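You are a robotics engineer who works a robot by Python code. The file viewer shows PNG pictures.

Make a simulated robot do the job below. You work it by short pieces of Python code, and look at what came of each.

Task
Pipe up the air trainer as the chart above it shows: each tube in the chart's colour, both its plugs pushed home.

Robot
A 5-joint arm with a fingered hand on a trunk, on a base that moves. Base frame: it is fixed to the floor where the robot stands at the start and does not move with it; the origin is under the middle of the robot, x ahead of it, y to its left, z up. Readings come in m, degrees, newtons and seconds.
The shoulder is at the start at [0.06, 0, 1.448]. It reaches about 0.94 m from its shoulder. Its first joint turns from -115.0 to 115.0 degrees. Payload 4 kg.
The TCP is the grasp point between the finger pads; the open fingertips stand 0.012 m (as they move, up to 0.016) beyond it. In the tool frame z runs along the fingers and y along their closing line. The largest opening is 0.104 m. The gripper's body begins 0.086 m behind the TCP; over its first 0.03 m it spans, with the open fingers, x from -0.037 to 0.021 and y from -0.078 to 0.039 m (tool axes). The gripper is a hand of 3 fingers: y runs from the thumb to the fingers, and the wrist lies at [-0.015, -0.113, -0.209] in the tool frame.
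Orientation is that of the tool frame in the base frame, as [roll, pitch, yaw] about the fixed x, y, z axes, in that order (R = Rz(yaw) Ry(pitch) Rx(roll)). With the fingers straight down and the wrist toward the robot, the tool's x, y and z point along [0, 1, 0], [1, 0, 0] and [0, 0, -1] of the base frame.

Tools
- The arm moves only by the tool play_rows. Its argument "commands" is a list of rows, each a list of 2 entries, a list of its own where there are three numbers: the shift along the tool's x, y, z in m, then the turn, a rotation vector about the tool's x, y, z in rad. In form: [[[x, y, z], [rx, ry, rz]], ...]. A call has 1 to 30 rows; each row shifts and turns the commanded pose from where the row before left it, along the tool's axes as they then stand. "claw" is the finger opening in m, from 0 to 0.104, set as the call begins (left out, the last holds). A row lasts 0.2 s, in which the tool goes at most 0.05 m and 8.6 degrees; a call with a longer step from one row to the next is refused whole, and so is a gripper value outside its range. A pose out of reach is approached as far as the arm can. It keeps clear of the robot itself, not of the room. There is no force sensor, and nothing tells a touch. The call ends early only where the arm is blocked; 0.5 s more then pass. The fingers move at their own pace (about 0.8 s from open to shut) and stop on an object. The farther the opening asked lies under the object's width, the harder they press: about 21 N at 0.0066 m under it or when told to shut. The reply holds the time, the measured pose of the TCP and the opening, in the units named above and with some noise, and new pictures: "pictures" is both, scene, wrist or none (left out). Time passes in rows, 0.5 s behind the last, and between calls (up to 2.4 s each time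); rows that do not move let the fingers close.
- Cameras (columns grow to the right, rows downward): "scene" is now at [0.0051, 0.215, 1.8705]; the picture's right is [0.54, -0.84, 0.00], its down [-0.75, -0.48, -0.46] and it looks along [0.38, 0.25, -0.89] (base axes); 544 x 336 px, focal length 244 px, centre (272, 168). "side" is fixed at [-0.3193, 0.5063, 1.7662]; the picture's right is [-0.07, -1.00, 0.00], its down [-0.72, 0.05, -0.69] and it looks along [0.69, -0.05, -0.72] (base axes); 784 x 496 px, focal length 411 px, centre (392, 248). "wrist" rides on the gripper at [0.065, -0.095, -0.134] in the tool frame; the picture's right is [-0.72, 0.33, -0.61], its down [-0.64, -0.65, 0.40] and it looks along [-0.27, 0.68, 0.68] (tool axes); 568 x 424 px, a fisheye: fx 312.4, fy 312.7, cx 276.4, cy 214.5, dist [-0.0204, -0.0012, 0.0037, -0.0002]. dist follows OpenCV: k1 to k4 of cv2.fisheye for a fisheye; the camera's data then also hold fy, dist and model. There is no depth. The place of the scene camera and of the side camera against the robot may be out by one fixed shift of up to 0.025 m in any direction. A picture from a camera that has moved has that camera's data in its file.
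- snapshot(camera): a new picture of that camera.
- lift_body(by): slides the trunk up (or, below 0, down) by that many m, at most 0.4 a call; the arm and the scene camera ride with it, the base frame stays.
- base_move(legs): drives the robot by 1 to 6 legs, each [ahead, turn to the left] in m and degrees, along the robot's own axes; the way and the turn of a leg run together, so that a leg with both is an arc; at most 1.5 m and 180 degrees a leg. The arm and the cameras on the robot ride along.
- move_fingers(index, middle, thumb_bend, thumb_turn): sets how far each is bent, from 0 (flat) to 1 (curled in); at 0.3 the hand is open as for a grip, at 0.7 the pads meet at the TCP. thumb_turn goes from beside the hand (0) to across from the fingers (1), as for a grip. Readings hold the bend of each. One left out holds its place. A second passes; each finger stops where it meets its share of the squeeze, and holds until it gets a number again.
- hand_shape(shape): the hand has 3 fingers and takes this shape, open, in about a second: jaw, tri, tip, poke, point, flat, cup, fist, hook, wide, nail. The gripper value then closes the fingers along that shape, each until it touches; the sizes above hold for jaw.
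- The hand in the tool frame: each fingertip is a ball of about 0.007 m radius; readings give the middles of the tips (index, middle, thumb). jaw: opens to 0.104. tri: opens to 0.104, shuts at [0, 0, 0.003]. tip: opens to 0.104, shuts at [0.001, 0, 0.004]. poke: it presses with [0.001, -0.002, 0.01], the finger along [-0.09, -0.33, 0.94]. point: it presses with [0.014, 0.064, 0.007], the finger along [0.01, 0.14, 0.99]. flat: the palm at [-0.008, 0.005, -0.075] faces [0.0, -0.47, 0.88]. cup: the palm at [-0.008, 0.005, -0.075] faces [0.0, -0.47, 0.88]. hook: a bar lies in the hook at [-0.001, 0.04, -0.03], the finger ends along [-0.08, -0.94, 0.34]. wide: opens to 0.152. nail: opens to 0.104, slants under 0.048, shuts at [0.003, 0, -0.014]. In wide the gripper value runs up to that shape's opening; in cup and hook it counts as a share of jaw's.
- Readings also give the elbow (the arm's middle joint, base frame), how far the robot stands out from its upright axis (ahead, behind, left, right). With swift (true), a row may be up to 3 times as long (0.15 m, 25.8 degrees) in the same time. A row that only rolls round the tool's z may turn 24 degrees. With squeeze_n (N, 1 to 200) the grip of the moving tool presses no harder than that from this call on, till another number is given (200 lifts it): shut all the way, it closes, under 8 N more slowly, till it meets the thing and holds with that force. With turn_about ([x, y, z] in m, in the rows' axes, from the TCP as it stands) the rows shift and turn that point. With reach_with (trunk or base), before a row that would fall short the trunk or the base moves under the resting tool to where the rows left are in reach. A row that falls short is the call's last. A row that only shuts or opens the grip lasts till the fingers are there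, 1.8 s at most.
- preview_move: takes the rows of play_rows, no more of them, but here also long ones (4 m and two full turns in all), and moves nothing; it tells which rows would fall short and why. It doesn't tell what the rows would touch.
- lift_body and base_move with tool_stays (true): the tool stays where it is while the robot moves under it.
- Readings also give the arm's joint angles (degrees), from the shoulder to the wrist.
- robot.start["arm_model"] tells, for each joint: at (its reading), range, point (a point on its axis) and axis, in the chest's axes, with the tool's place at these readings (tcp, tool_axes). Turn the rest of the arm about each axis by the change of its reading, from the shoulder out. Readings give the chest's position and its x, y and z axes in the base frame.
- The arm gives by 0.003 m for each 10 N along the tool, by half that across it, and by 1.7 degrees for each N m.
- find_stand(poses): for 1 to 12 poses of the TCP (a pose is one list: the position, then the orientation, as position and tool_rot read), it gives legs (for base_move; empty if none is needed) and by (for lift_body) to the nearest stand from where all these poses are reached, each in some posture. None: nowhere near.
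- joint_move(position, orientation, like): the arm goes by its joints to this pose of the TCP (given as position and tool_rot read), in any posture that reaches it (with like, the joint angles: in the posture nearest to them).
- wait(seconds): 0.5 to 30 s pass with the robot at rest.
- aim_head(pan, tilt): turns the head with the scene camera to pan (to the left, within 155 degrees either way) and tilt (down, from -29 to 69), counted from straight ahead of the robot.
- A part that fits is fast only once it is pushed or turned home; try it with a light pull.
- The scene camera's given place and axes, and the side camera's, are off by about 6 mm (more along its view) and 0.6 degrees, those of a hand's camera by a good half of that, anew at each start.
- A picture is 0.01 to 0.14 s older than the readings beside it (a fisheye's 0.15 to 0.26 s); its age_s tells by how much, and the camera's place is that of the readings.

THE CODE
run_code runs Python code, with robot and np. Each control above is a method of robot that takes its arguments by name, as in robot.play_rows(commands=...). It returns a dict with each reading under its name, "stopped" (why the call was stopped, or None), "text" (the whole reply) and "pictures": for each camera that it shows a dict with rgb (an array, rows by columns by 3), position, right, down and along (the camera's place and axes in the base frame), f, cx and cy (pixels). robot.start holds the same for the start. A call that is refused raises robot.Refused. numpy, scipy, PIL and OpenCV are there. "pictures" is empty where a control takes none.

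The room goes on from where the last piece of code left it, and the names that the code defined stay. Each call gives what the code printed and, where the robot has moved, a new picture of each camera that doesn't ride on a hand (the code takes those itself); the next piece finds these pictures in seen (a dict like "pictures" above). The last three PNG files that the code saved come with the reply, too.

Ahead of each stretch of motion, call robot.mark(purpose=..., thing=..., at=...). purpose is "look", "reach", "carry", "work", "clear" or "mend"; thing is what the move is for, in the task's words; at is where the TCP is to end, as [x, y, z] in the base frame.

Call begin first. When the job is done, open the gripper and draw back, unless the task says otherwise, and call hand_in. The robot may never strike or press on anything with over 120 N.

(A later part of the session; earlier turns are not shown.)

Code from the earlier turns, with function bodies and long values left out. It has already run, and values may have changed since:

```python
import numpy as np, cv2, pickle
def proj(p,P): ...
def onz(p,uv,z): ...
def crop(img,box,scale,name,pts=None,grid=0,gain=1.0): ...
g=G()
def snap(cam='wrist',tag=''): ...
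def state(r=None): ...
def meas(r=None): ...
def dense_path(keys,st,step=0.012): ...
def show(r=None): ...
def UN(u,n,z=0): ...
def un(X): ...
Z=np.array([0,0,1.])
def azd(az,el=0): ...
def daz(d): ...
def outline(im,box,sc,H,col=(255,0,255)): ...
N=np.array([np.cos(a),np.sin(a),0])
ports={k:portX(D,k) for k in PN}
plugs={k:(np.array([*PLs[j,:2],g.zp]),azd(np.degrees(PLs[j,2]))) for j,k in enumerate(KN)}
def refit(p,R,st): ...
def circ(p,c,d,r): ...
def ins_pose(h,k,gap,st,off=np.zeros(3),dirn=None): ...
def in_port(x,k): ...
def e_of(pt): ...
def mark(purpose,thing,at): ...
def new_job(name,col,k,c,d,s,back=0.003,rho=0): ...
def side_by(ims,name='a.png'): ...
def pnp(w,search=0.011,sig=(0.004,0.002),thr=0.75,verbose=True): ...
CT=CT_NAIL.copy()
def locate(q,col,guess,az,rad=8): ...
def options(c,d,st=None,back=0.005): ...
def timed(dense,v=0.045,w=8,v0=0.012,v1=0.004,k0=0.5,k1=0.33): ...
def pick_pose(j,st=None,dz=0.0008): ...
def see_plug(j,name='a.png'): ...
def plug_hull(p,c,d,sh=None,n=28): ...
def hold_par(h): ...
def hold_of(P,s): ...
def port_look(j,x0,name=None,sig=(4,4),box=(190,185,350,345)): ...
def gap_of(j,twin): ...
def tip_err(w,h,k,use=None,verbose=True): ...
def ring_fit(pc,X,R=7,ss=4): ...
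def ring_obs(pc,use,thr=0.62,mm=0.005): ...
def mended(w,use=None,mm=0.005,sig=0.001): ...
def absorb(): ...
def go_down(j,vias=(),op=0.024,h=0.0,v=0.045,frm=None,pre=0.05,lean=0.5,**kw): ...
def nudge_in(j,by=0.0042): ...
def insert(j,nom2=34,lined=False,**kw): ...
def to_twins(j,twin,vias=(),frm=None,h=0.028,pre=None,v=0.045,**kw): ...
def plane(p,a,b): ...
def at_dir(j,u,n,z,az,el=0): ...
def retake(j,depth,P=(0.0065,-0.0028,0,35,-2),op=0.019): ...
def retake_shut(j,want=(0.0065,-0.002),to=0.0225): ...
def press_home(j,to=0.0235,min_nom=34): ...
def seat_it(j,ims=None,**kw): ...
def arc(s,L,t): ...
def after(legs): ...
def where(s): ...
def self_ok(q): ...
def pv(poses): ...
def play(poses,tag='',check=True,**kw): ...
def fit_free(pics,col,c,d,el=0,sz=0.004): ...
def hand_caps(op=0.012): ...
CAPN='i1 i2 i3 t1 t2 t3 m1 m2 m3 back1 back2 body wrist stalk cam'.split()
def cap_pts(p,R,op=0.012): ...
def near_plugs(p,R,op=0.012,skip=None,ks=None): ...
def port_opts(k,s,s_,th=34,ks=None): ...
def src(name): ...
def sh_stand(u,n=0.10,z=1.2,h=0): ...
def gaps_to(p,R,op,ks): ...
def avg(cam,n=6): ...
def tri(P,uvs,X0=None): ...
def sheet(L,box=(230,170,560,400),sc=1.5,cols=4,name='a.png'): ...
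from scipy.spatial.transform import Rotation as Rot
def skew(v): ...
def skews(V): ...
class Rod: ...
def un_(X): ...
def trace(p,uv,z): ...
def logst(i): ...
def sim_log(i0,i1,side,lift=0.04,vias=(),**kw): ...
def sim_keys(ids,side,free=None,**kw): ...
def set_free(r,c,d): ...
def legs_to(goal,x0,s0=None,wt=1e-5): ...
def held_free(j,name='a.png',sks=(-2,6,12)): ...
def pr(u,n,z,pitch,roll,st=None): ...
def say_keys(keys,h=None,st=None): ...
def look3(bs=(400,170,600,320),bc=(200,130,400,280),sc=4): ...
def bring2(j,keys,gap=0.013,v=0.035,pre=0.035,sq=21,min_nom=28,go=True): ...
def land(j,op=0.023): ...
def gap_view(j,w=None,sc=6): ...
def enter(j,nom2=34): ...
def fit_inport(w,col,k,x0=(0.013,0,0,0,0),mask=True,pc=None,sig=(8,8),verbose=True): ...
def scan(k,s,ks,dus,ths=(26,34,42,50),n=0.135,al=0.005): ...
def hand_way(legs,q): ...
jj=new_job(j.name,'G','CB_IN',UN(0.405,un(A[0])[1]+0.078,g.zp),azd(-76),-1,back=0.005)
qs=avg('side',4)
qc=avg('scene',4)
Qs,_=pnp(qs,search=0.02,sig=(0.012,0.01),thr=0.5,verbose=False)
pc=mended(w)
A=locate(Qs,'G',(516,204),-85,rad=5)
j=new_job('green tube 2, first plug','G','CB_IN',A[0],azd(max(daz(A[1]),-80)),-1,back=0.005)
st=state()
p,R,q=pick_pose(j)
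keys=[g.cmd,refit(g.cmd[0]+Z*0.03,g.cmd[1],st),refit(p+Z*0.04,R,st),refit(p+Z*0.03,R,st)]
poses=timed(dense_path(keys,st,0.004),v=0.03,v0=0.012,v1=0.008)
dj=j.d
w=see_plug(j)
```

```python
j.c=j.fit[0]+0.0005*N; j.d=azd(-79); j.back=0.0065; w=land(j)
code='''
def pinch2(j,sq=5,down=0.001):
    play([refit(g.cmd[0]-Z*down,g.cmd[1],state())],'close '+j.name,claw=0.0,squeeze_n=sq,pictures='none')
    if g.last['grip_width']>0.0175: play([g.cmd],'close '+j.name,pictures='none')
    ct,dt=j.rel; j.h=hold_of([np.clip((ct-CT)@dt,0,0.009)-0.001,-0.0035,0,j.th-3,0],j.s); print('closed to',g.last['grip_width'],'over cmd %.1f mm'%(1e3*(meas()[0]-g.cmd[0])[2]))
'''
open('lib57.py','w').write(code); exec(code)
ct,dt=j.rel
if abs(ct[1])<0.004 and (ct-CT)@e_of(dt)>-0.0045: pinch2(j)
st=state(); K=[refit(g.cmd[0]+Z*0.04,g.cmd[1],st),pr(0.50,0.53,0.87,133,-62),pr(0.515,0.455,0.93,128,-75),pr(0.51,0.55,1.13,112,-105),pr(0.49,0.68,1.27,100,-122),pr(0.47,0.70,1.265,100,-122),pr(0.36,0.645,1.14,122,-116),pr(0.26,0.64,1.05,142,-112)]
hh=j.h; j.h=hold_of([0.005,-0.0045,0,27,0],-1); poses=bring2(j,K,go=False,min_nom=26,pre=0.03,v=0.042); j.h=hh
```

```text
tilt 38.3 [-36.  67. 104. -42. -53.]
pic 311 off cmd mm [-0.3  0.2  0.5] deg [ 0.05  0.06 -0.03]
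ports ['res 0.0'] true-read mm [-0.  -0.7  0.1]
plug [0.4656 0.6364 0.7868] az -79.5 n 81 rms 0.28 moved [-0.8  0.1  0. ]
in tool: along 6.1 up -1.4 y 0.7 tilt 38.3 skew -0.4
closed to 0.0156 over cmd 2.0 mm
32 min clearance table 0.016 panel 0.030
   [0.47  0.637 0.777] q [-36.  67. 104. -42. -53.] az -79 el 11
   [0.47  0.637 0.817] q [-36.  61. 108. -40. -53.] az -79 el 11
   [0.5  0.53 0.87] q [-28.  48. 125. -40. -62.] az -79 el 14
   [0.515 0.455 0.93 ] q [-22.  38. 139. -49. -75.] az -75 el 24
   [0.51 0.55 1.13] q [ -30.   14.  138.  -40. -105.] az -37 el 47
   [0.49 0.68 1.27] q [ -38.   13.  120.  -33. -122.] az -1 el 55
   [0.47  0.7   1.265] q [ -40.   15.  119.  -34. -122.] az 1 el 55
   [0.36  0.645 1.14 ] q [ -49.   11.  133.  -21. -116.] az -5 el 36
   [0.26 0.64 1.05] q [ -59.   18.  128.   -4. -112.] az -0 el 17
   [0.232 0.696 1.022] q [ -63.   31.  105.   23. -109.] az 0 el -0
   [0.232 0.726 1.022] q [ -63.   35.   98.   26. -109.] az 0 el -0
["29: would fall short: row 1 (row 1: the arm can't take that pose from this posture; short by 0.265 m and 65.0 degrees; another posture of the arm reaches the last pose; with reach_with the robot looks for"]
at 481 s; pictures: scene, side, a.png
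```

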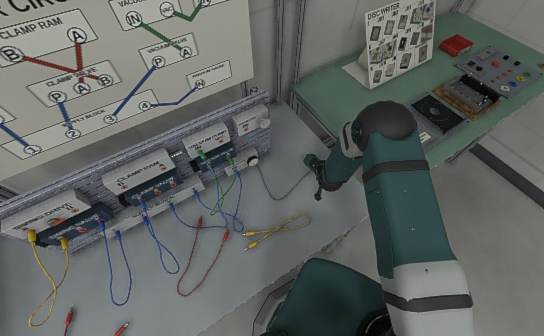

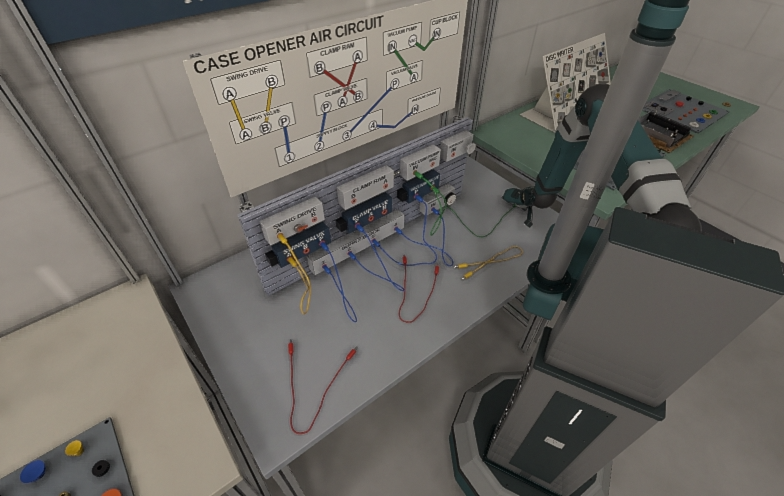

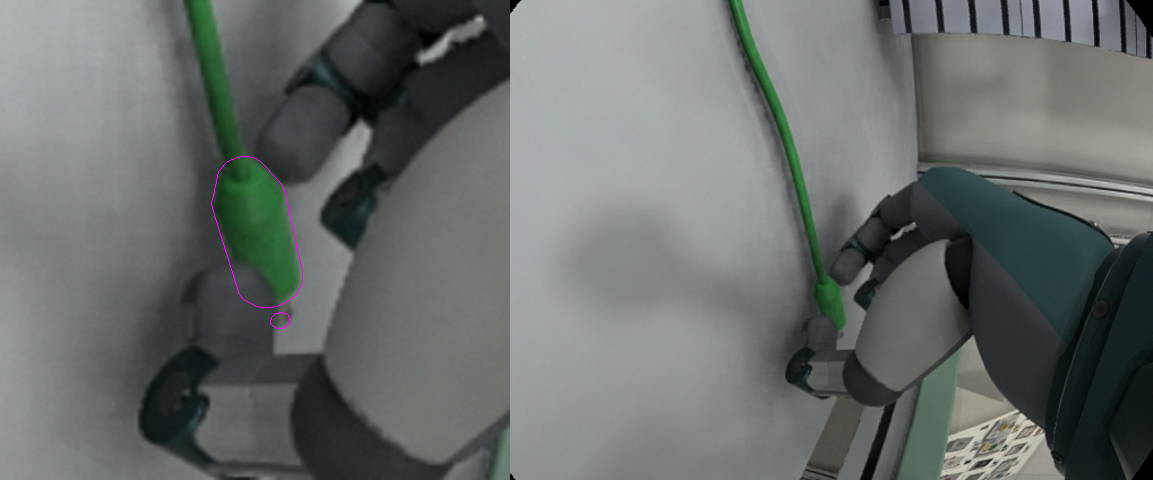

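```python
print(src('pv')[1])
keys=[g.cmd,refit(g.cmd[0]+Z*0.04,g.cmd[1],st),pr(0.50,0.53,0.87,133,-62),pr(0.515,0.455,0.93,128,-75)]
poses=timed(dense_path(keys,st,0.005),v=0.04,v0=0.008,v1=0.015); mark('mend','draw the fallen green plug out',keys[-1][0])
play(poses,'draw out',claw=0.0,squeeze_n=12,pictures='none'); show()
qs=snap('side'); qc=snap('scene'); side_by([crop(qs['rgb'],(420,170,580,290),5,None,gain=1.4,grid=20),crop(qc['rgb'],(220,110,380,230),5,None,gain=1.4,grid=20)],'b.png'); j.h=held_free(j,sks=(0,))
```

```text
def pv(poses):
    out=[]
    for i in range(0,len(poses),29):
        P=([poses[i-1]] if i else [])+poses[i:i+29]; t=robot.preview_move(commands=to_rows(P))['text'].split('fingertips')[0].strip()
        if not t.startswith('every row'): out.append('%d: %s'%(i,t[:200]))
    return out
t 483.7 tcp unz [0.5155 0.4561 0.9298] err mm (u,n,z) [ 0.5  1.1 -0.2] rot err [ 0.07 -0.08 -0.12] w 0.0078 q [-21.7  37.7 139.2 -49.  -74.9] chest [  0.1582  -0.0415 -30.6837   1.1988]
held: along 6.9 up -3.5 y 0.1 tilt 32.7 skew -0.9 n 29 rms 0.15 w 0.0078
at 484 s; pictures: scene, side, b.png, a.png
```

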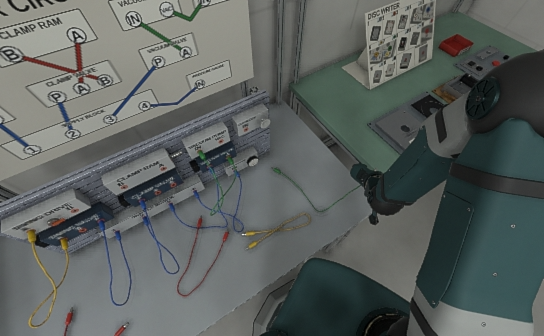

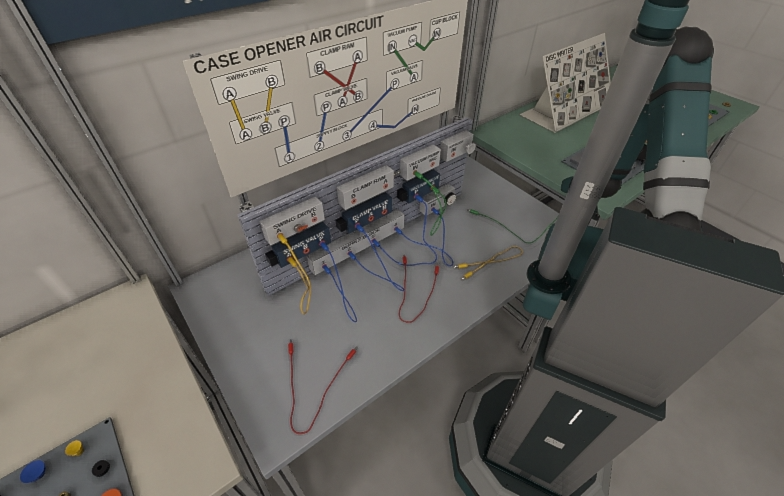

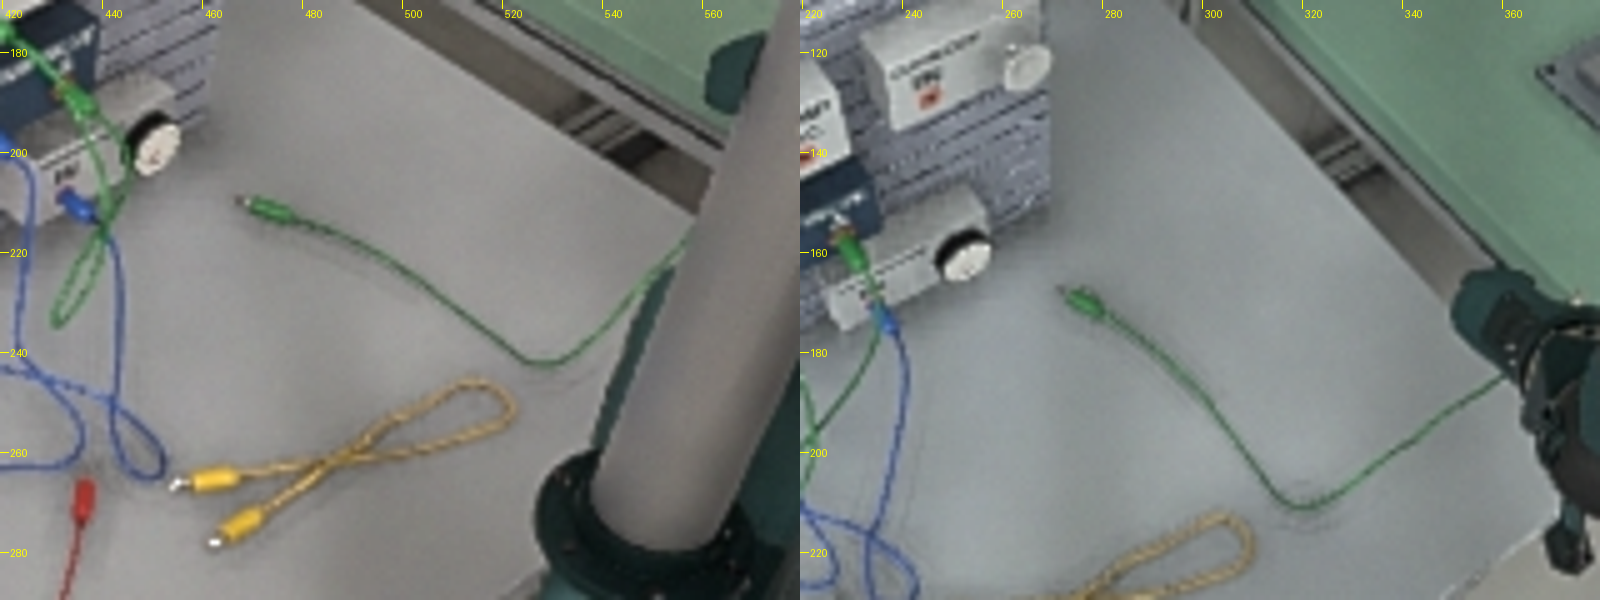

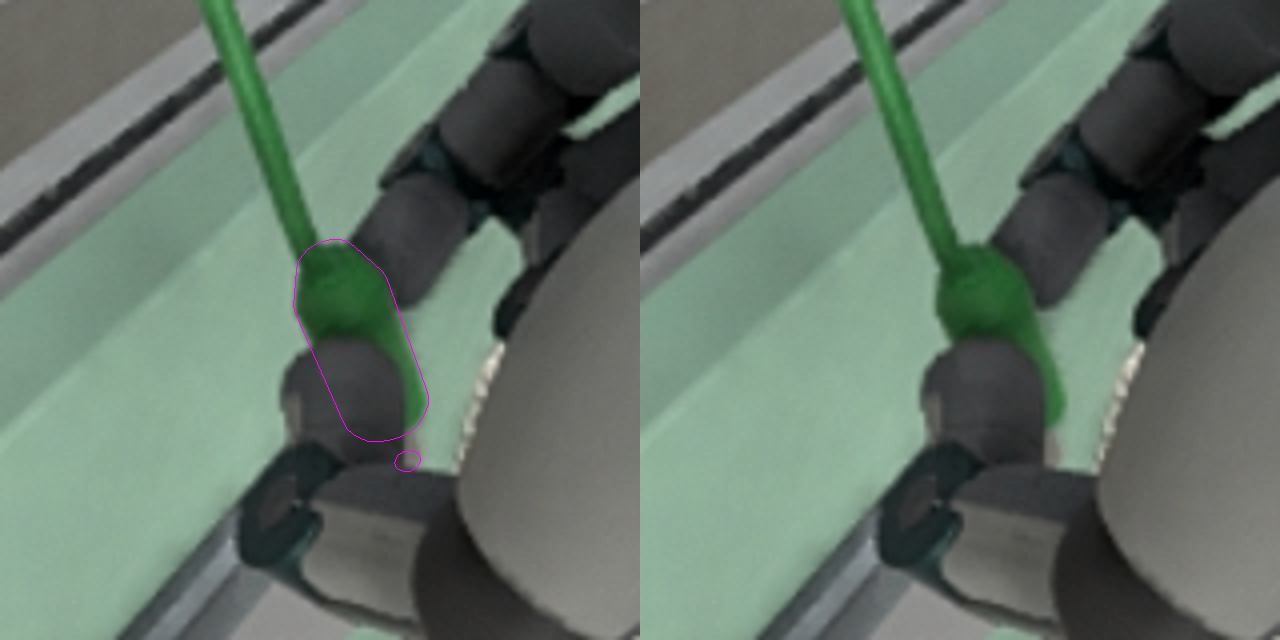

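```python
K=[pr(0.51,0.55,1.13,112,-105),pr(0.49,0.68,1.27,100,-122),pr(0.47,0.70,1.265,100,-122),pr(0.36,0.645,1.14,122,-116),pr(0.26,0.64,1.05,142,-112)]
P=hold_par(j.h); j.h=hold_of([P[0],-0.0045,0,26,0],-1)
w=bring2(j,K,min_nom=26,pre=0.03,v=0.04,sq=21)
```

```text
27 min clearance table 0.157 panel 0.032
t 489.6 tcp unz [0.232  0.7254 1.0224] err mm (u,n,z) [0.3 1.5 0.5] rot err [ 0.1  -0.29  0.04] w 0.0065 q [ -62.8   34.9   97.6   26.8 -108.2] chest [  0.1581  -0.0413 -30.6837   1.1988]
held: along 6.7 up -5.0 y 0.1 tilt 28.5 skew -0.7 n 78 rms 0.17 w 0.0065
   pic 315 tip-port mm [  1.5 -13.2  -0.3] cmd [  1.1 -13.4  -2. ] az -2.1 el -1.2 ['CR_B 0.97', 'CR_A 0.98', 'CV_A 0.96', 'CV_B 0.76', 'res 0.1'] true-read [ 0.1 -0.7  0.3]
at 490 s; pictures: scene, side, a.png
```

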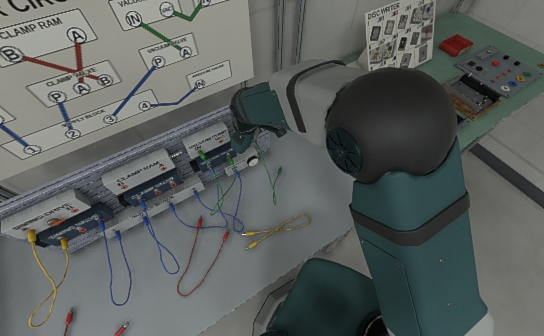

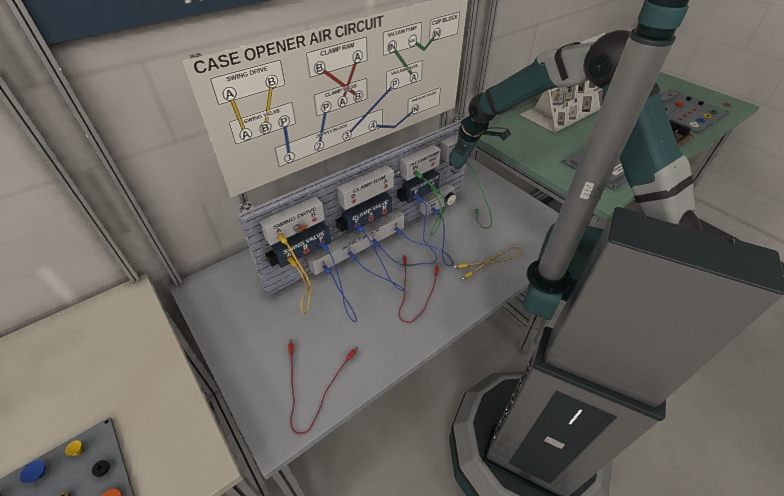

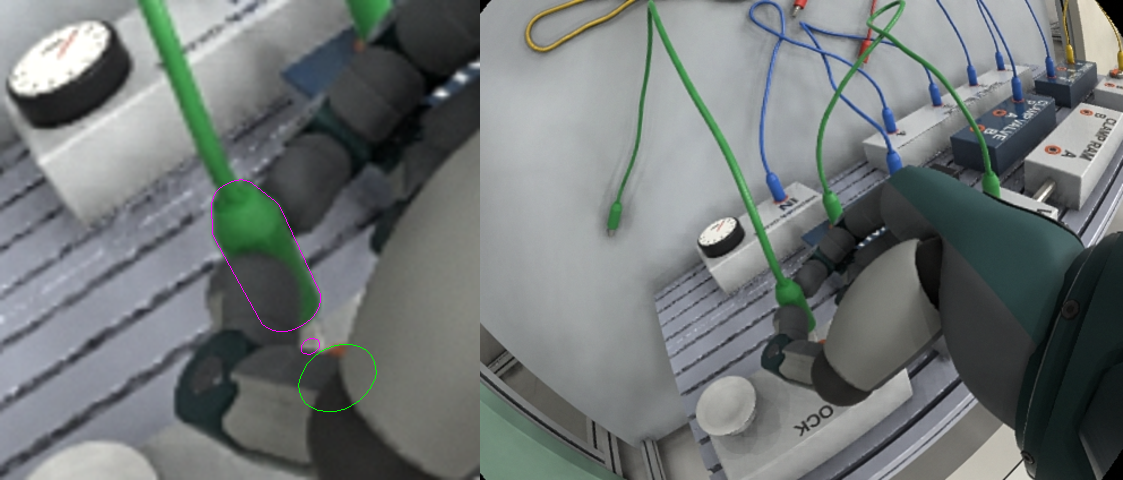

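```python
ok=insert(j,nom2=35,min_nom=27); print(ok)
```

```text
min clearance table 0.226 panel 0.023
held: along 6.9 up -5.0 y 0.0 tilt 28.5 skew -0.5 n 76 rms 0.18 w 0.0065
   pic 316 tip-port mm [-0.2 -3.7  0.1] cmd [-0.4 -3.8 -1.5] az 0.1 el -0.3 ['CR_B 0.97', 'CR_A 0.98', 'CV_A 0.95', 'CV_B 0.79', 'res 0.3'] true-read [ 0.2 -0.7  0.3]
off [-0.2  0.  -1.5]
min clearance table 0.224 panel 0.018
pic 317 CB_IN depth 3.7 mm az -1.1 el -1.5 off [-0.3  0. ] n 56 rms 0.21 sd [0.7 0.6 1.4]
    ['CR_B 0.97', 'CR_A 0.98', 'CV_A 0.95', 'CV_B 0.75', 'res 0.1'] in tool: along 7.2 up -4.7 y -0.3 tilt 36.7 skew -0.2
off [ 1.2  0.  -2.4]
   behind cmd 5.1 mm, w 0.0073
pic 318 CB_IN depth 9.8 mm az 4.2 el 0.5 off [ 0.2 -0.6] n 76 rms 0.21 sd [0.7 0.4 1.7]
    ['CR_B 0.97', 'CR_A 0.98', 'CV_A 0.96', 'CV_B 0.96', 'res 0.1'] in tool: along -1.9 up -7.1 y -0.9 tilt 33.3 skew 2.3
False
at 496 s; pictures: scene, side, a.png
```

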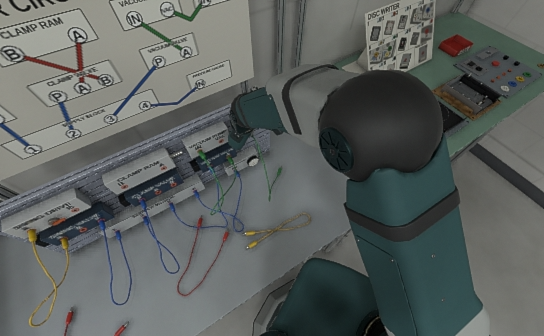

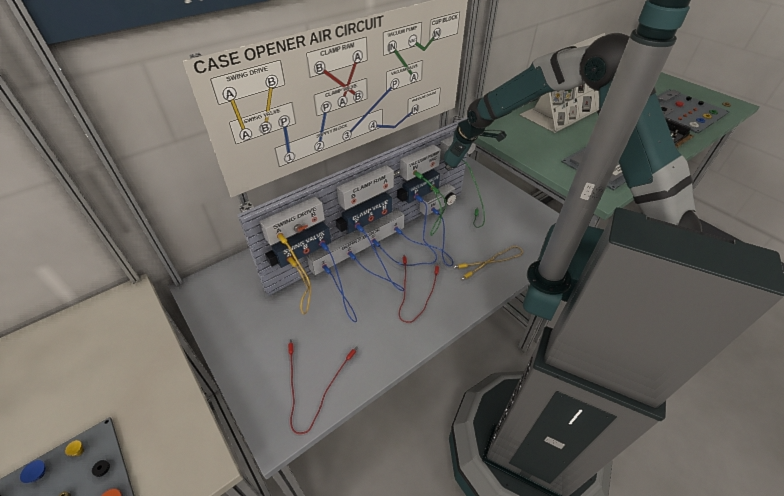

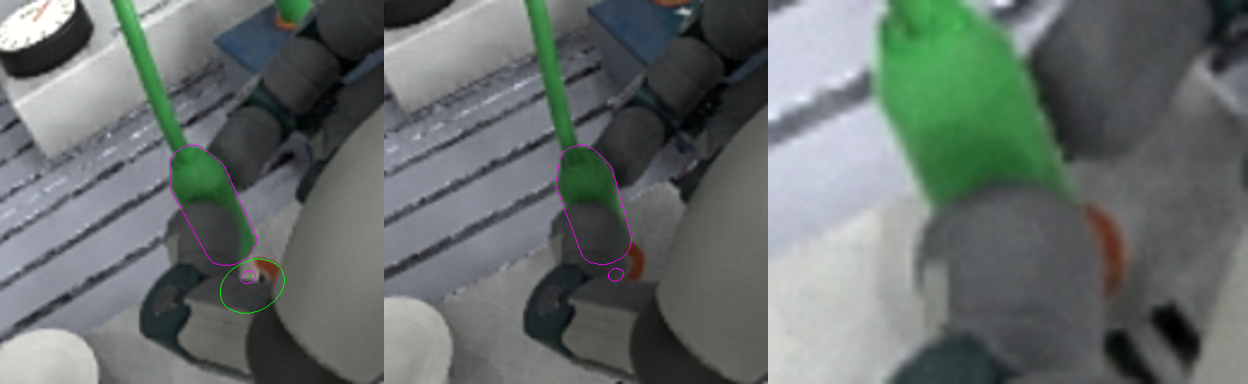

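```python
j.off=np.array([-0.0002,0,-0.0012]); w=retake(j,0.0098,P=(0.0065,-0.0022,0,35,-0.5)); side_by([j.im,gap_view(j).resize((600,480))]); show()
```

```text
pic 319 CB_IN depth 9.4 mm az 1.8 el 0.3 off [-0.3  0.1] n 86 rms 0.15 sd [0.6 0.3 0.8]
    ['CR_B 0.97', 'CR_A 0.98', 'CV_A 0.94', 'CV_B 0.94', 'res 0.1'] in tool: along 6.9 up -3.0 y 1.4 tilt 33.6 skew 0.4
t 497.8 tcp unz [0.2329 0.7483 1.0224] err mm (u,n,z) [ 0.1 -0.7  1.3] rot err [-0.08  0.01  0.17] w 0.0193 q [ -62.8   35.7   98.8   18.6 -115.4] chest [  0.1569  -0.0415 -30.6965   1.1989]
at 498 s; pictures: scene, side, a.png
```

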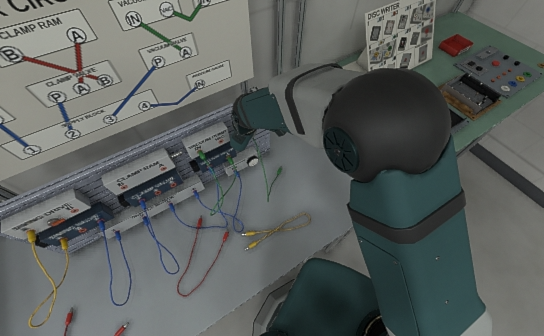

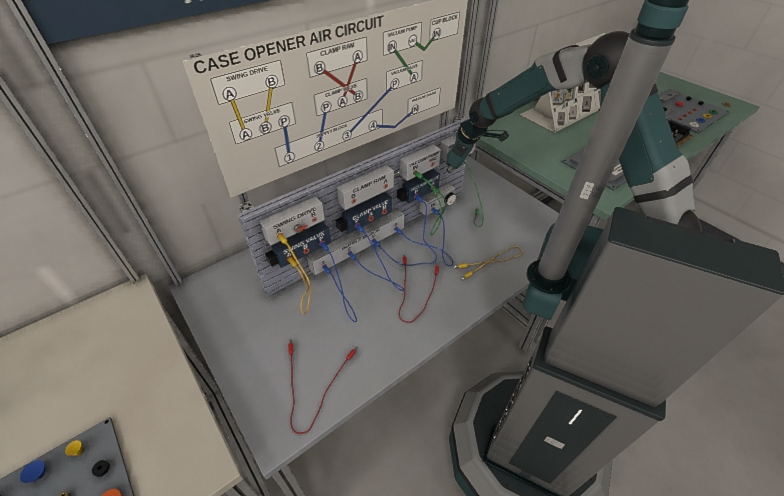

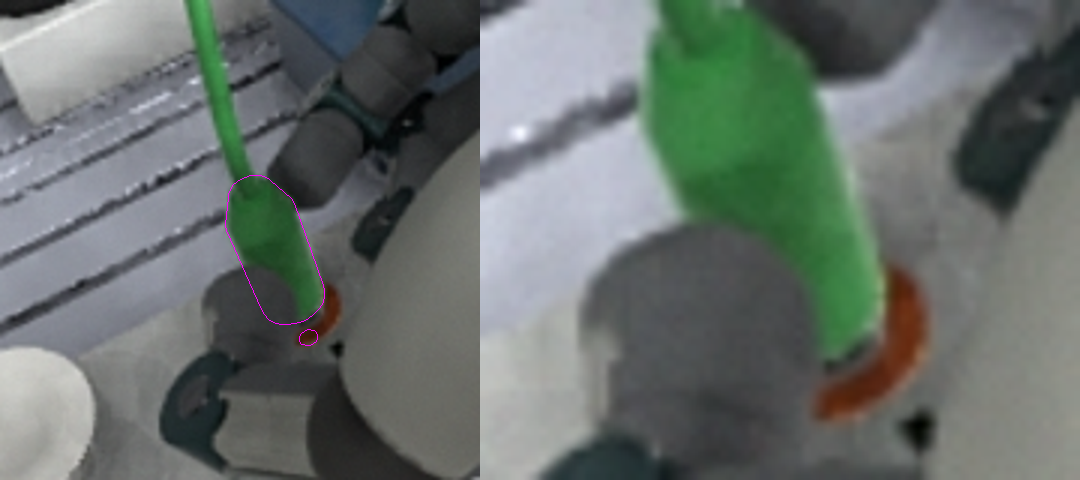

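```python
retake_shut(j,want=(0.0065,-0.0012)); ok=seat_it(j,min_nom=35); print(ok)
```

```text
shift [ 0.3  0.4 -2.2]
pic 320 CB_IN depth 8.7 mm az 0.4 el 0.8 off [-0.  -0.3] n 64 rms 0.19 sd [0.5 0.4 1.2]
    ['CR_B 0.97', 'CR_A 0.98', 'CV_A 0.95', 'CV_B 0.96', 'res 0.2'] in tool: along 6.5 up -0.9 y -0.3 tilt 34.3 skew -0.9
off [-0.3  0.  -2.2]
   behind cmd 8.1 mm, w 0.0089
pic 321 CB_IN depth 10.4 mm az -0.9 el 0.7 off [ 0.3 -0.5] n 67 rms 0.19 sd [0.5 0.5 1.6]
    ['CR_B 0.97', 'CR_A 0.98', 'CV_A 0.96', 'CV_B 0.96', 'res 0.2'] in tool: along 1.1 up 0.2 y -0.2 tilt 35.0 skew -2.1
False
at 503 s; pictures: scene, side, a.png
```

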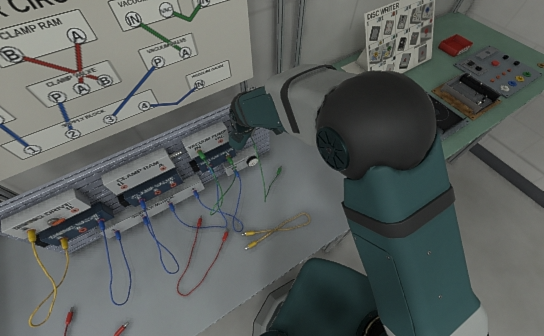

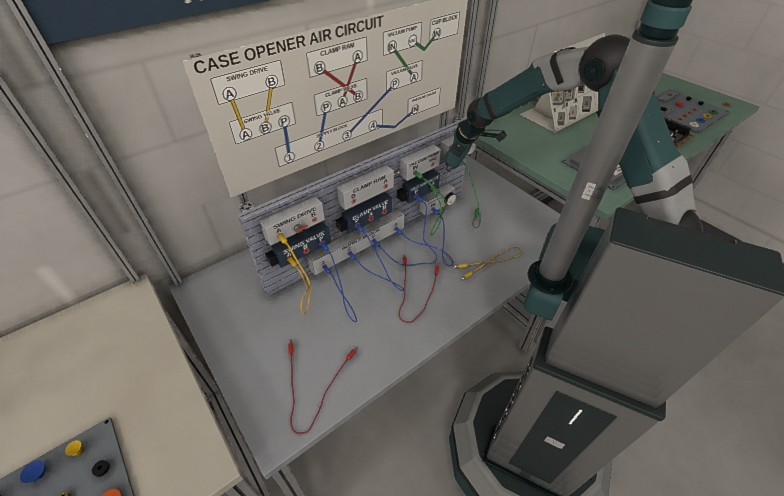

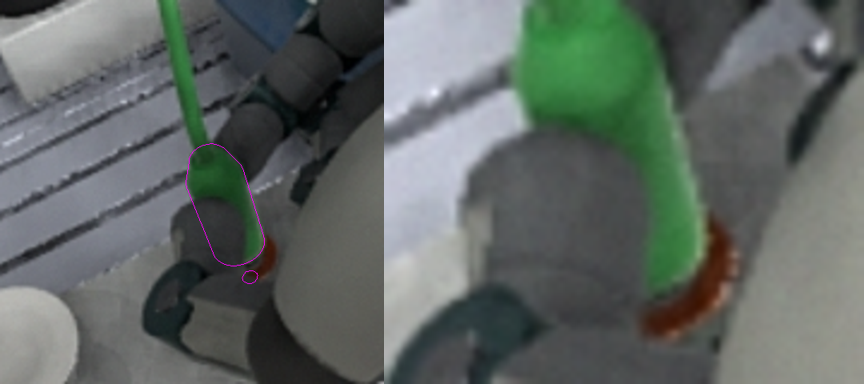

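```python
ims=[]
for i in (319,321):
    w_=g.pics[i]; pc=mended(w_); uv=proj(pc,ports['CB_IN']); box=(int(uv[0])-40,int(uv[1])-55,int(uv[0])+25,int(uv[1])+22); im=crop(w_['rgb'],box,8,None,gain=1.9); 
    if i==321: ims.append(im.copy())
    outline(im,box,8,circ(pc,ports['CB_IN'],N,0.00875),(0,255,255))
    for dep,col in ((0.0104,(255,0,255)),(0.014,(255,255,0))): outline(im,box,8,plug_hull(pc,*in_port([dep,0,0,0,0],'CB_IN')),col)
    ims.append(im)
side_by(ims); print({k:np.round(un(ports[k]),4) for k in('CB_IN','VP_VAC','VP_IN')}); show(); print(g.last['fingertips'])
for l in g.log:
    if l[0].startswith('push'): print(l[0],round(float(-1e3*(meas(l[1])[0]-l[2][0])@N),1),end='; ')
qs=avg('side',4); crop(qs['rgb'],(430,125,500,185),12,None,gain=1.5).save('b.png')
```

```text
{'CB_IN': array([0.2271, 0.7617, 1.0285]), 'VP_VAC': array([0.1403, 0.7617, 1.0285]), 'VP_IN': array([0.0703, 0.7617, 1.0285])}
t 502.4 tcp unz [0.2334 0.7546 1.0189] err mm (u,n,z) [ 0.  -8.1 -0.1] rot err [-0.    0.23  0.13] w 0.0089 q [ -62.9   37.5   96.3   19.8 -115.4] chest [  0.1566  -0.0445 -30.7043   1.1985]
[[0.0033, 0.0097, -0.0146], [-0.0085, -0.0023, -0.0596], [0.006, -0.0115, -0.0168]]
push SV_A 0.4; push SV_A -0.1; push SV_A 4.7; push SV_A 4.1; push SV_A 7.5; push SD_A 5.4; push SD_A 8.5; push SD_A -3.0; push VV_P 2.8; push VV_P 7.1; push VV_P -2.4; push S3 6.2; push S2 1.2; push S2 5.4; push CV_P 5.6; push S1 3.5; push S1 6.8; push SV_P 6.4; push PG_IN 8.4; push S4 7.6; push VV_A 7.4; push VP_IN 5.9; push CB_IN 5.1; push CB_IN 8.1;
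at 503 s; pictures: a.png, b.png
```

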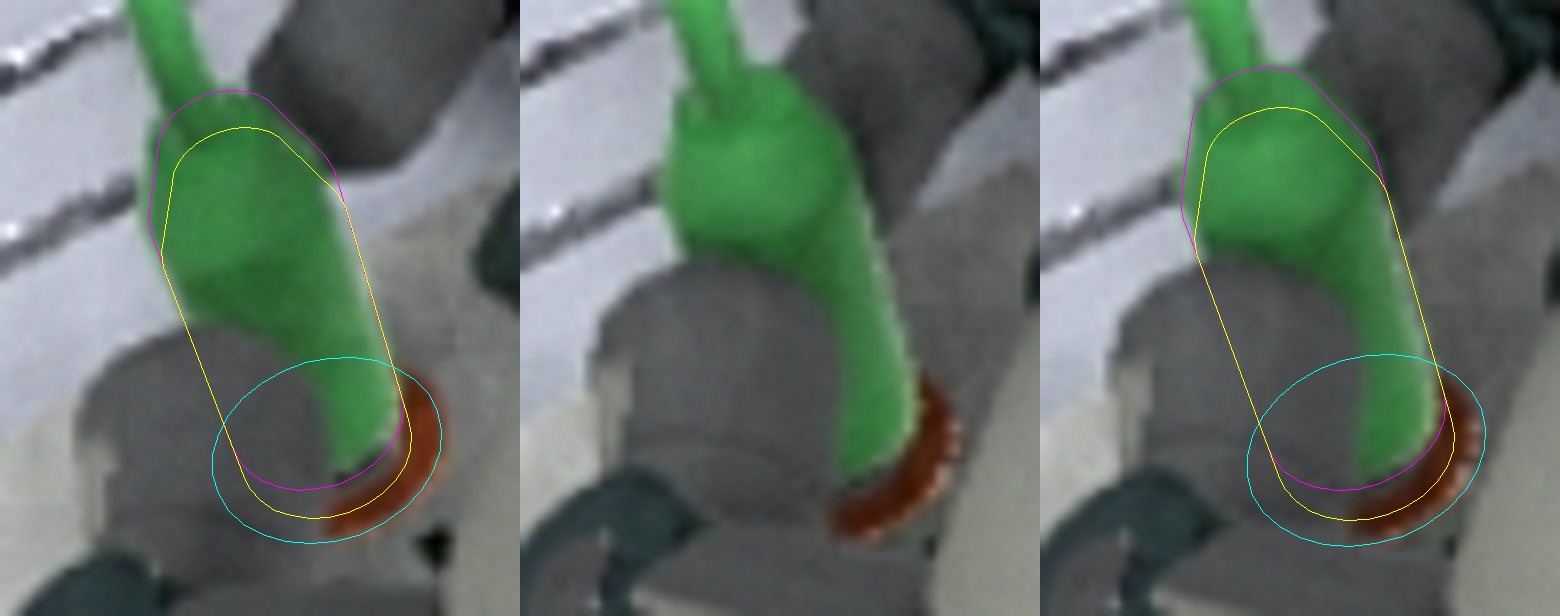

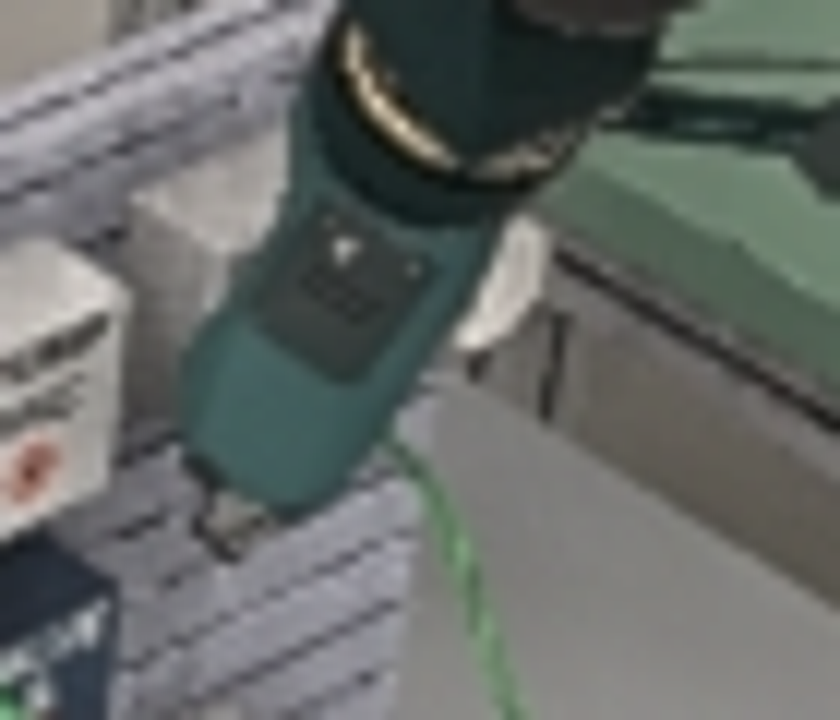

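```python
w_=g.pics[321]; pc=mended(w_); im=crop(w_['rgb'],(0,0,568,424),2,None,gain=1.5); cup=UN(0.284,0.74,1.036)
outline(im,(0,0,568,424),2,circ(pc,cup,N,0.018),(255,0,0)); im.save('a.png')
p,R=meas(); X,r,n=cap_pts(p,R,0.008); n=np.array(n); dn=(ports[j.k]@N-X@N-r); print({CAPN[i]:round(float(1e3*dn[n==i].min()),1) for i in set(n.tolist())})
V=X-UN(0.284,0.762,1.036); t=np.clip(-V@N,0,0.025); rad=np.linalg.norm(V-np.outer(V@N,N),axis=1); dd=np.hypot(np.maximum(rad-0.019,0),-V@N-t)-r; print({CAPN[i]:round(float(1e3*dd[n==i].min()),1) for i in set(n.tolist())})
for l in g.log:
    if l[0] in('push VP_IN','push CB_IN','push VV_A','push S4','shut CB_IN','enter VP_IN'): print(l[0],l[1]['fingertips'],np.round(1e3*un(meas(l[1])[0]-l[2][0]),1),np.round(un(np.degrees(Rot.from_matrix(meas(l[1])[1]@l[2][1].T).as_rotvec())),2),np.round(un(np.array(l[1]['chest position'])),4))
print(g.last)
```

```text
{'i1': 9.8, 'i2': 11.6, 'i3': 19.5, 't1': 9.5, 't2': 11.9, 't3': 23.9, 'm1': 10.8, 'm2': 8.1, 'm3': 7.1, 'back1': 35.9, 'back2': 17.9, 'body': 24.3, 'wrist': 44.6, 'stalk': 103.4, 'cam': 125.6}
{'i1': 38.9, 'i2': 52.2, 'i3': 71.9, 't1': 15.1, 't2': 13.1, 't3': 33.7, 'm1': 51.3, 'm2': 50.3, 'm3': 68.8, 'back1': 80.1, 'back2': 86.0, 'body': 70.1, 'wrist': 123.1, 'stalk': 139.9, 'cam': 132.3}
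push S4 [[0.0038, 0.0085, -0.0128], [-0.0085, -0.0021, -0.0588], [0.0004, -0.0118, -0.0162]] [-0.1 -7.6 -0.4] [-0.03  0.28 -0.46] [-0.1854  0.1304  1.1993]
push VV_A [[0.0039, 0.0088, -0.0125], [-0.0088, -0.0033, -0.0591], [0.0002, -0.0118, -0.0158]] [-0.7 -7.4  0.9] [-0.18  0.06 -0.22] [-0.0484  0.14    1.2001]
enter VP_IN [[0.0039, 0.0105, -0.0137], [-0.0094, -0.0018, -0.0581], [0.0029, -0.0141, -0.0156]] [-0.4 -0.2 -0.6] [ 0.26  0.08 -0.07] [-0.0484  0.1412  1.1987]
push VP_IN [[0.0061, 0.0076, -0.0143], [-0.0087, -0.003, -0.059], [0.004, -0.0126, -0.0158]] [-2.4 -5.9  0.9] [ 0.27  0.18 -0.19] [-0.0482  0.1384  1.1996]
push CB_IN [[0.0032, 0.0091, -0.0148], [-0.0089, -0.0016, -0.0585], [0.0042, -0.0129, -0.0152]] [-2.4 -5.1  1.9] [-0.11  0.12  0.1 ] [0.1205 0.106  1.1989]
shut CB_IN [[0.0028, 0.0104, -0.0136], [-0.0086, -0.0029, -0.051], [0.0027, -0.0137, -0.0154]] [ 0.4 -1.9 -0.1] [-0.06 -0.11  0.26] [0.1217 0.1072 1.1989]
shut CB_IN [[0.0028, 0.0104, -0.0136], [-0.008, -0.003, -0.0581], [0.0029, -0.0133, -0.0151]] [ 0.3 -2.   0.1] [-0.06 -0.11  0.16] [0.1217 0.1072 1.1989]
push CB_IN [[0.0033, 0.0097, -0.0146], [-0.0085, -0.0023, -0.0596], [0.006, -0.0115, -0.0168]] [ 0.  -8.1 -0.1] [-0.19  0.13  0.13] [0.1241 0.1054 1.1985]
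{'stopped': None, 'text': "clock: 502.4\nposition: [0.7569, 0.2258, 1.0189]\ntool_rot: [-131.0, 23.8, -119.8]\ngrip_width: 0.0089\nshape: nail\nbend: [0.75, 1.0, 0.5, 1.0]\nfingertips: [[0.0033, 0.0097, -0.0146], [-0.0085, -0.0023, -0.0596], [0.006, -0.0115, -0.0168]]\njoint angles: [-62.9, 37.5, 0.0, 96.3, 0.0, 19.8, -115.4]\nelbow: [0.4061, 0.0514, 1.446]\njoints allow a turn about the tool's z of: [0.0, 0.0]\ntrunk travel left (down, up): [-0.712, 0.278]\nrobot x, y, heading: [0.163, -0.0457, -30.8]\nstands out: [0.398, 0.286, 0.559, 0.326]\nchest position: [0.1566, -0.0445, 1.1985]\nchest axes: [[0.8598, -0.5106, 0.0005], [0.5106, 0.8598, 0.002], [-0.0014, -0.0014, 1.0]]\nhead pan, tilt: [31.8, 59.5]", 'clock': 502.4, 'position': [0.7569, 0.2258, 1.0189], 'tool_rot': [-131.0, 23.8, -119.8], 'grip_width': 0.0089, 'shape': 'nail', 'bend': [0.75, 1.0, 0.5, 1.0], 'fingertips': [[0.0033, 0.0097, -0.0146], [-0.0085, -0.0023, -0.0596], [0.006, -0.0115, -0.0168]], 'joint angles': [-62.9, 37.5, 0.0, 96.3, 0.0, 19.8, -115.4], 'elbow': [0.4061, 0.0514, 1.446], "joints allow a turn about the tool's z of": [0.0, 0.0], 'trunk travel left (down, up)': [-0.712, 0.278], 'robot x, y, heading': [0.163, -0.0457, -30.8], 'stands out': [0.398, 0.286, 0.559, 0.326], 'chest position': [0.1566, -0.0445, 1.1985], 'chest axes': [[0.8598, -0.5106, 0.0005], [0.5106, 0.8598, 0.002], [-0.0014, -0.0014, 1.0]], 'head pan, tilt': [31.8, 59.5], 'pictures': {}}
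at 503 s; pictures: a.png
```

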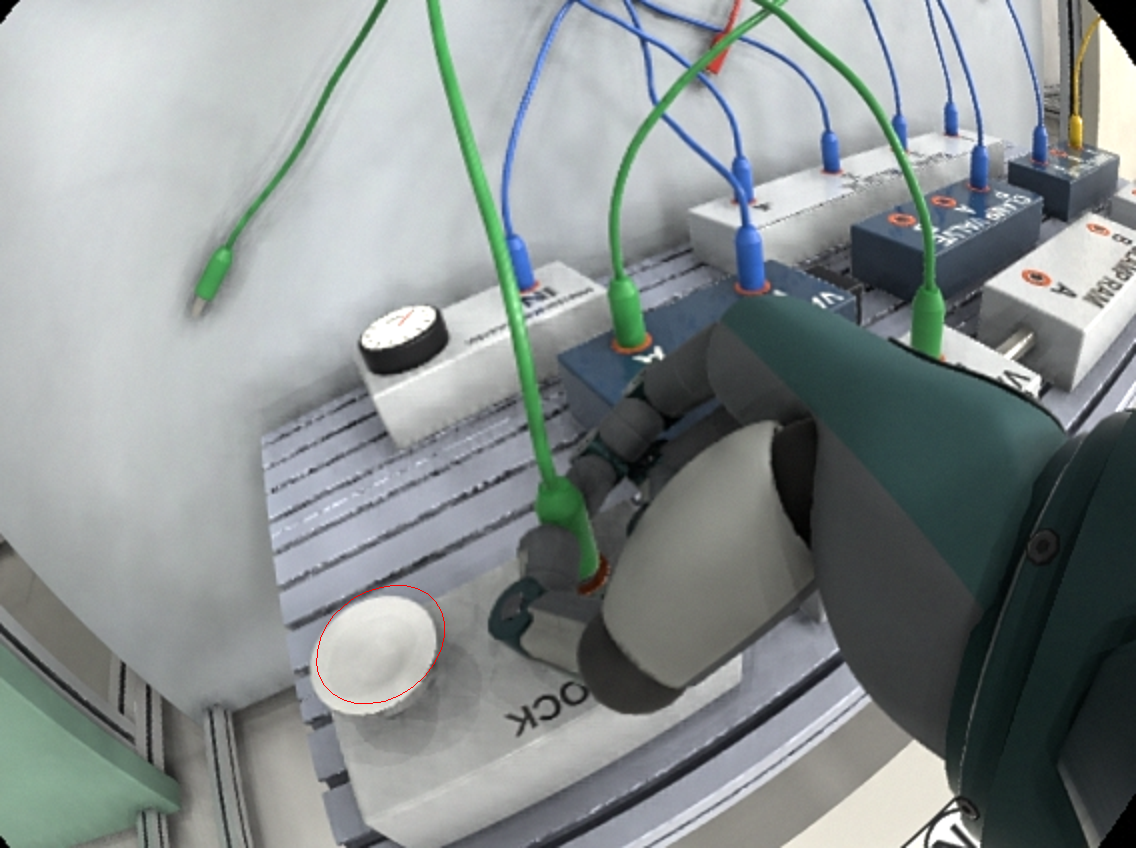

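```python
code='''
def push_more(j,by=0.004):
    st=state(); p,R=g.cmd; poses=[refit(p+N*x,R,st) for x in (by/2,by,by,by)]
    play(poses,'push '+j.k,pictures='none'); print('   behind cmd %.1f mm, w %.4f'%(-1e3*(meas()[0]-g.cmd[0])@N,g.last['grip_width']),g.last['fingertips'])
    return port_look(j,(0.0135,0,0,0,0),sig=(2,2))
def tug2(j,by=None):
    """light pull, measured from where the hand really stands"""
    st=state(); p,R=g.cmd; lag=-(meas()[0]-p)@N; by=by or lag+0.0065; mark('work','light pull on '+j.name,p-by*N)
    play([refit(p-N*by*f,R,st) for f in (1/3,2/3,1,1,1)],'tug '+j.k,pictures='none'); print('   ahead of cmd %.1f mm, w %.4f'%(1e3*(meas()[0]-g.cmd[0])@N,g.last['grip_width']),g.last['fingertips'])
    return port_look(j,(0.0135,0,0,0,0),sig=(3,3))
'''
open('lib58.py','w').write(code); exec(code)
push_more(j); side_by([j.im,gap_view(j).resize((600,480))])
```

```text
behind cmd 8.4 mm, w 0.0085 [[0.0037, 0.0106, -0.0152], [-0.0085, -0.0023, -0.0596], [0.006, -0.0115, -0.0168]]
pic 326 CB_IN depth 11.3 mm az -2.5 el 0.2 off [-0.1 -0.4] n 75 rms 0.16 sd [0.5 0.5 1.5]
    ['CR_B 0.97', 'CR_A 0.98', 'CV_A 0.95', 'CV_B 0.96', 'res 0.1'] in tool: along -1.5 up 0.5 y -0.1 tilt 36.4 skew -3.0
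at 504 s; pictures: scene, side, a.png
```

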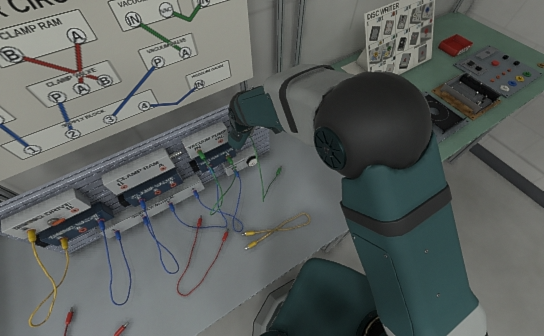

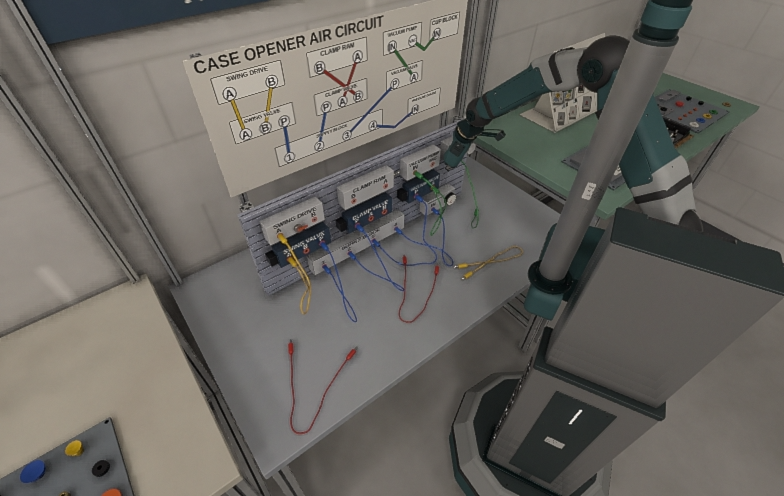

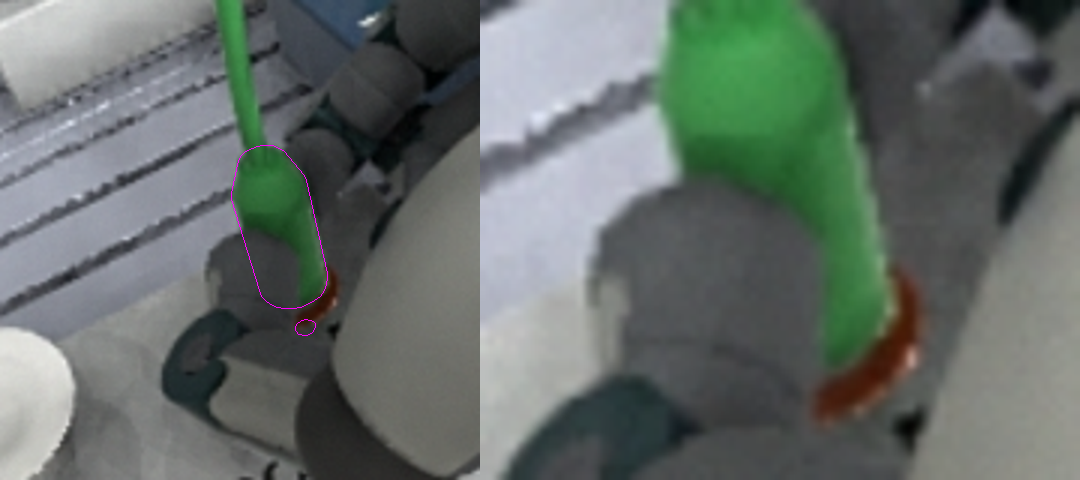

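```python
code='''
def to_tail(j,depth,al=0.0195,up=-0.001,op=0.019):
    st=state(); lag=max(-(meas()[0]-g.cmd[0])@N,0); P=hold_par(j.hp); drift=(meas()[0]-g.cmd[0])*0
    j.h=hold_of([al,up,0,P[3],-0.5 if j.s<0 else -2],j.s); goal=ins_pose(j.h,j.k,-depth,st,UN(*j.off)); mark('work','push '+j.name+' home by its tail',goal[0])
    first=refit(g.cmd[0]-0.8*lag*N,g.cmd[1],st); play([first,first,refit((first[0]+goal[0])/2,goal[1],st),goal,goal,goal],'retake '+j.k,claw=op,pictures='none')
    return port_look(j,(depth,0,0,0,0),'a.png',sig=(2,2))
'''
open('lib59.py','w').write(code); exec(code)
j.off=np.array([-0.0002,0,-0.0013]); w=to_tail(j,0.0113); side_by([j.im,gap_view(j).resize((600,480))]); show()
```

```text
pic 327 CB_IN depth 11.3 mm az -0.5 el -0.5 off [-0.3  0.1] n 49 rms 0.14 sd [1.1 0.6 1.7]
    ['CR_B 0.97', 'CR_A 0.98', 'CV_A 0.95', 'CV_B 0.94', 'res 0.1'] in tool: along 19.3 up 0.0 y 0.5 tilt 37.1 skew -0.5
t 505.2 tcp unz [0.2353 0.7375 1.0205] err mm (u,n,z) [ 1.8 -0.2  0.2] rot err [-0.02 -0.03 -0.09] w 0.0186 q [ -62.7   34.3  102.2   15.6 -116.3] chest [  0.1582  -0.0412 -30.6886   1.2006]
at 505 s; pictures: scene, side, a.png
```

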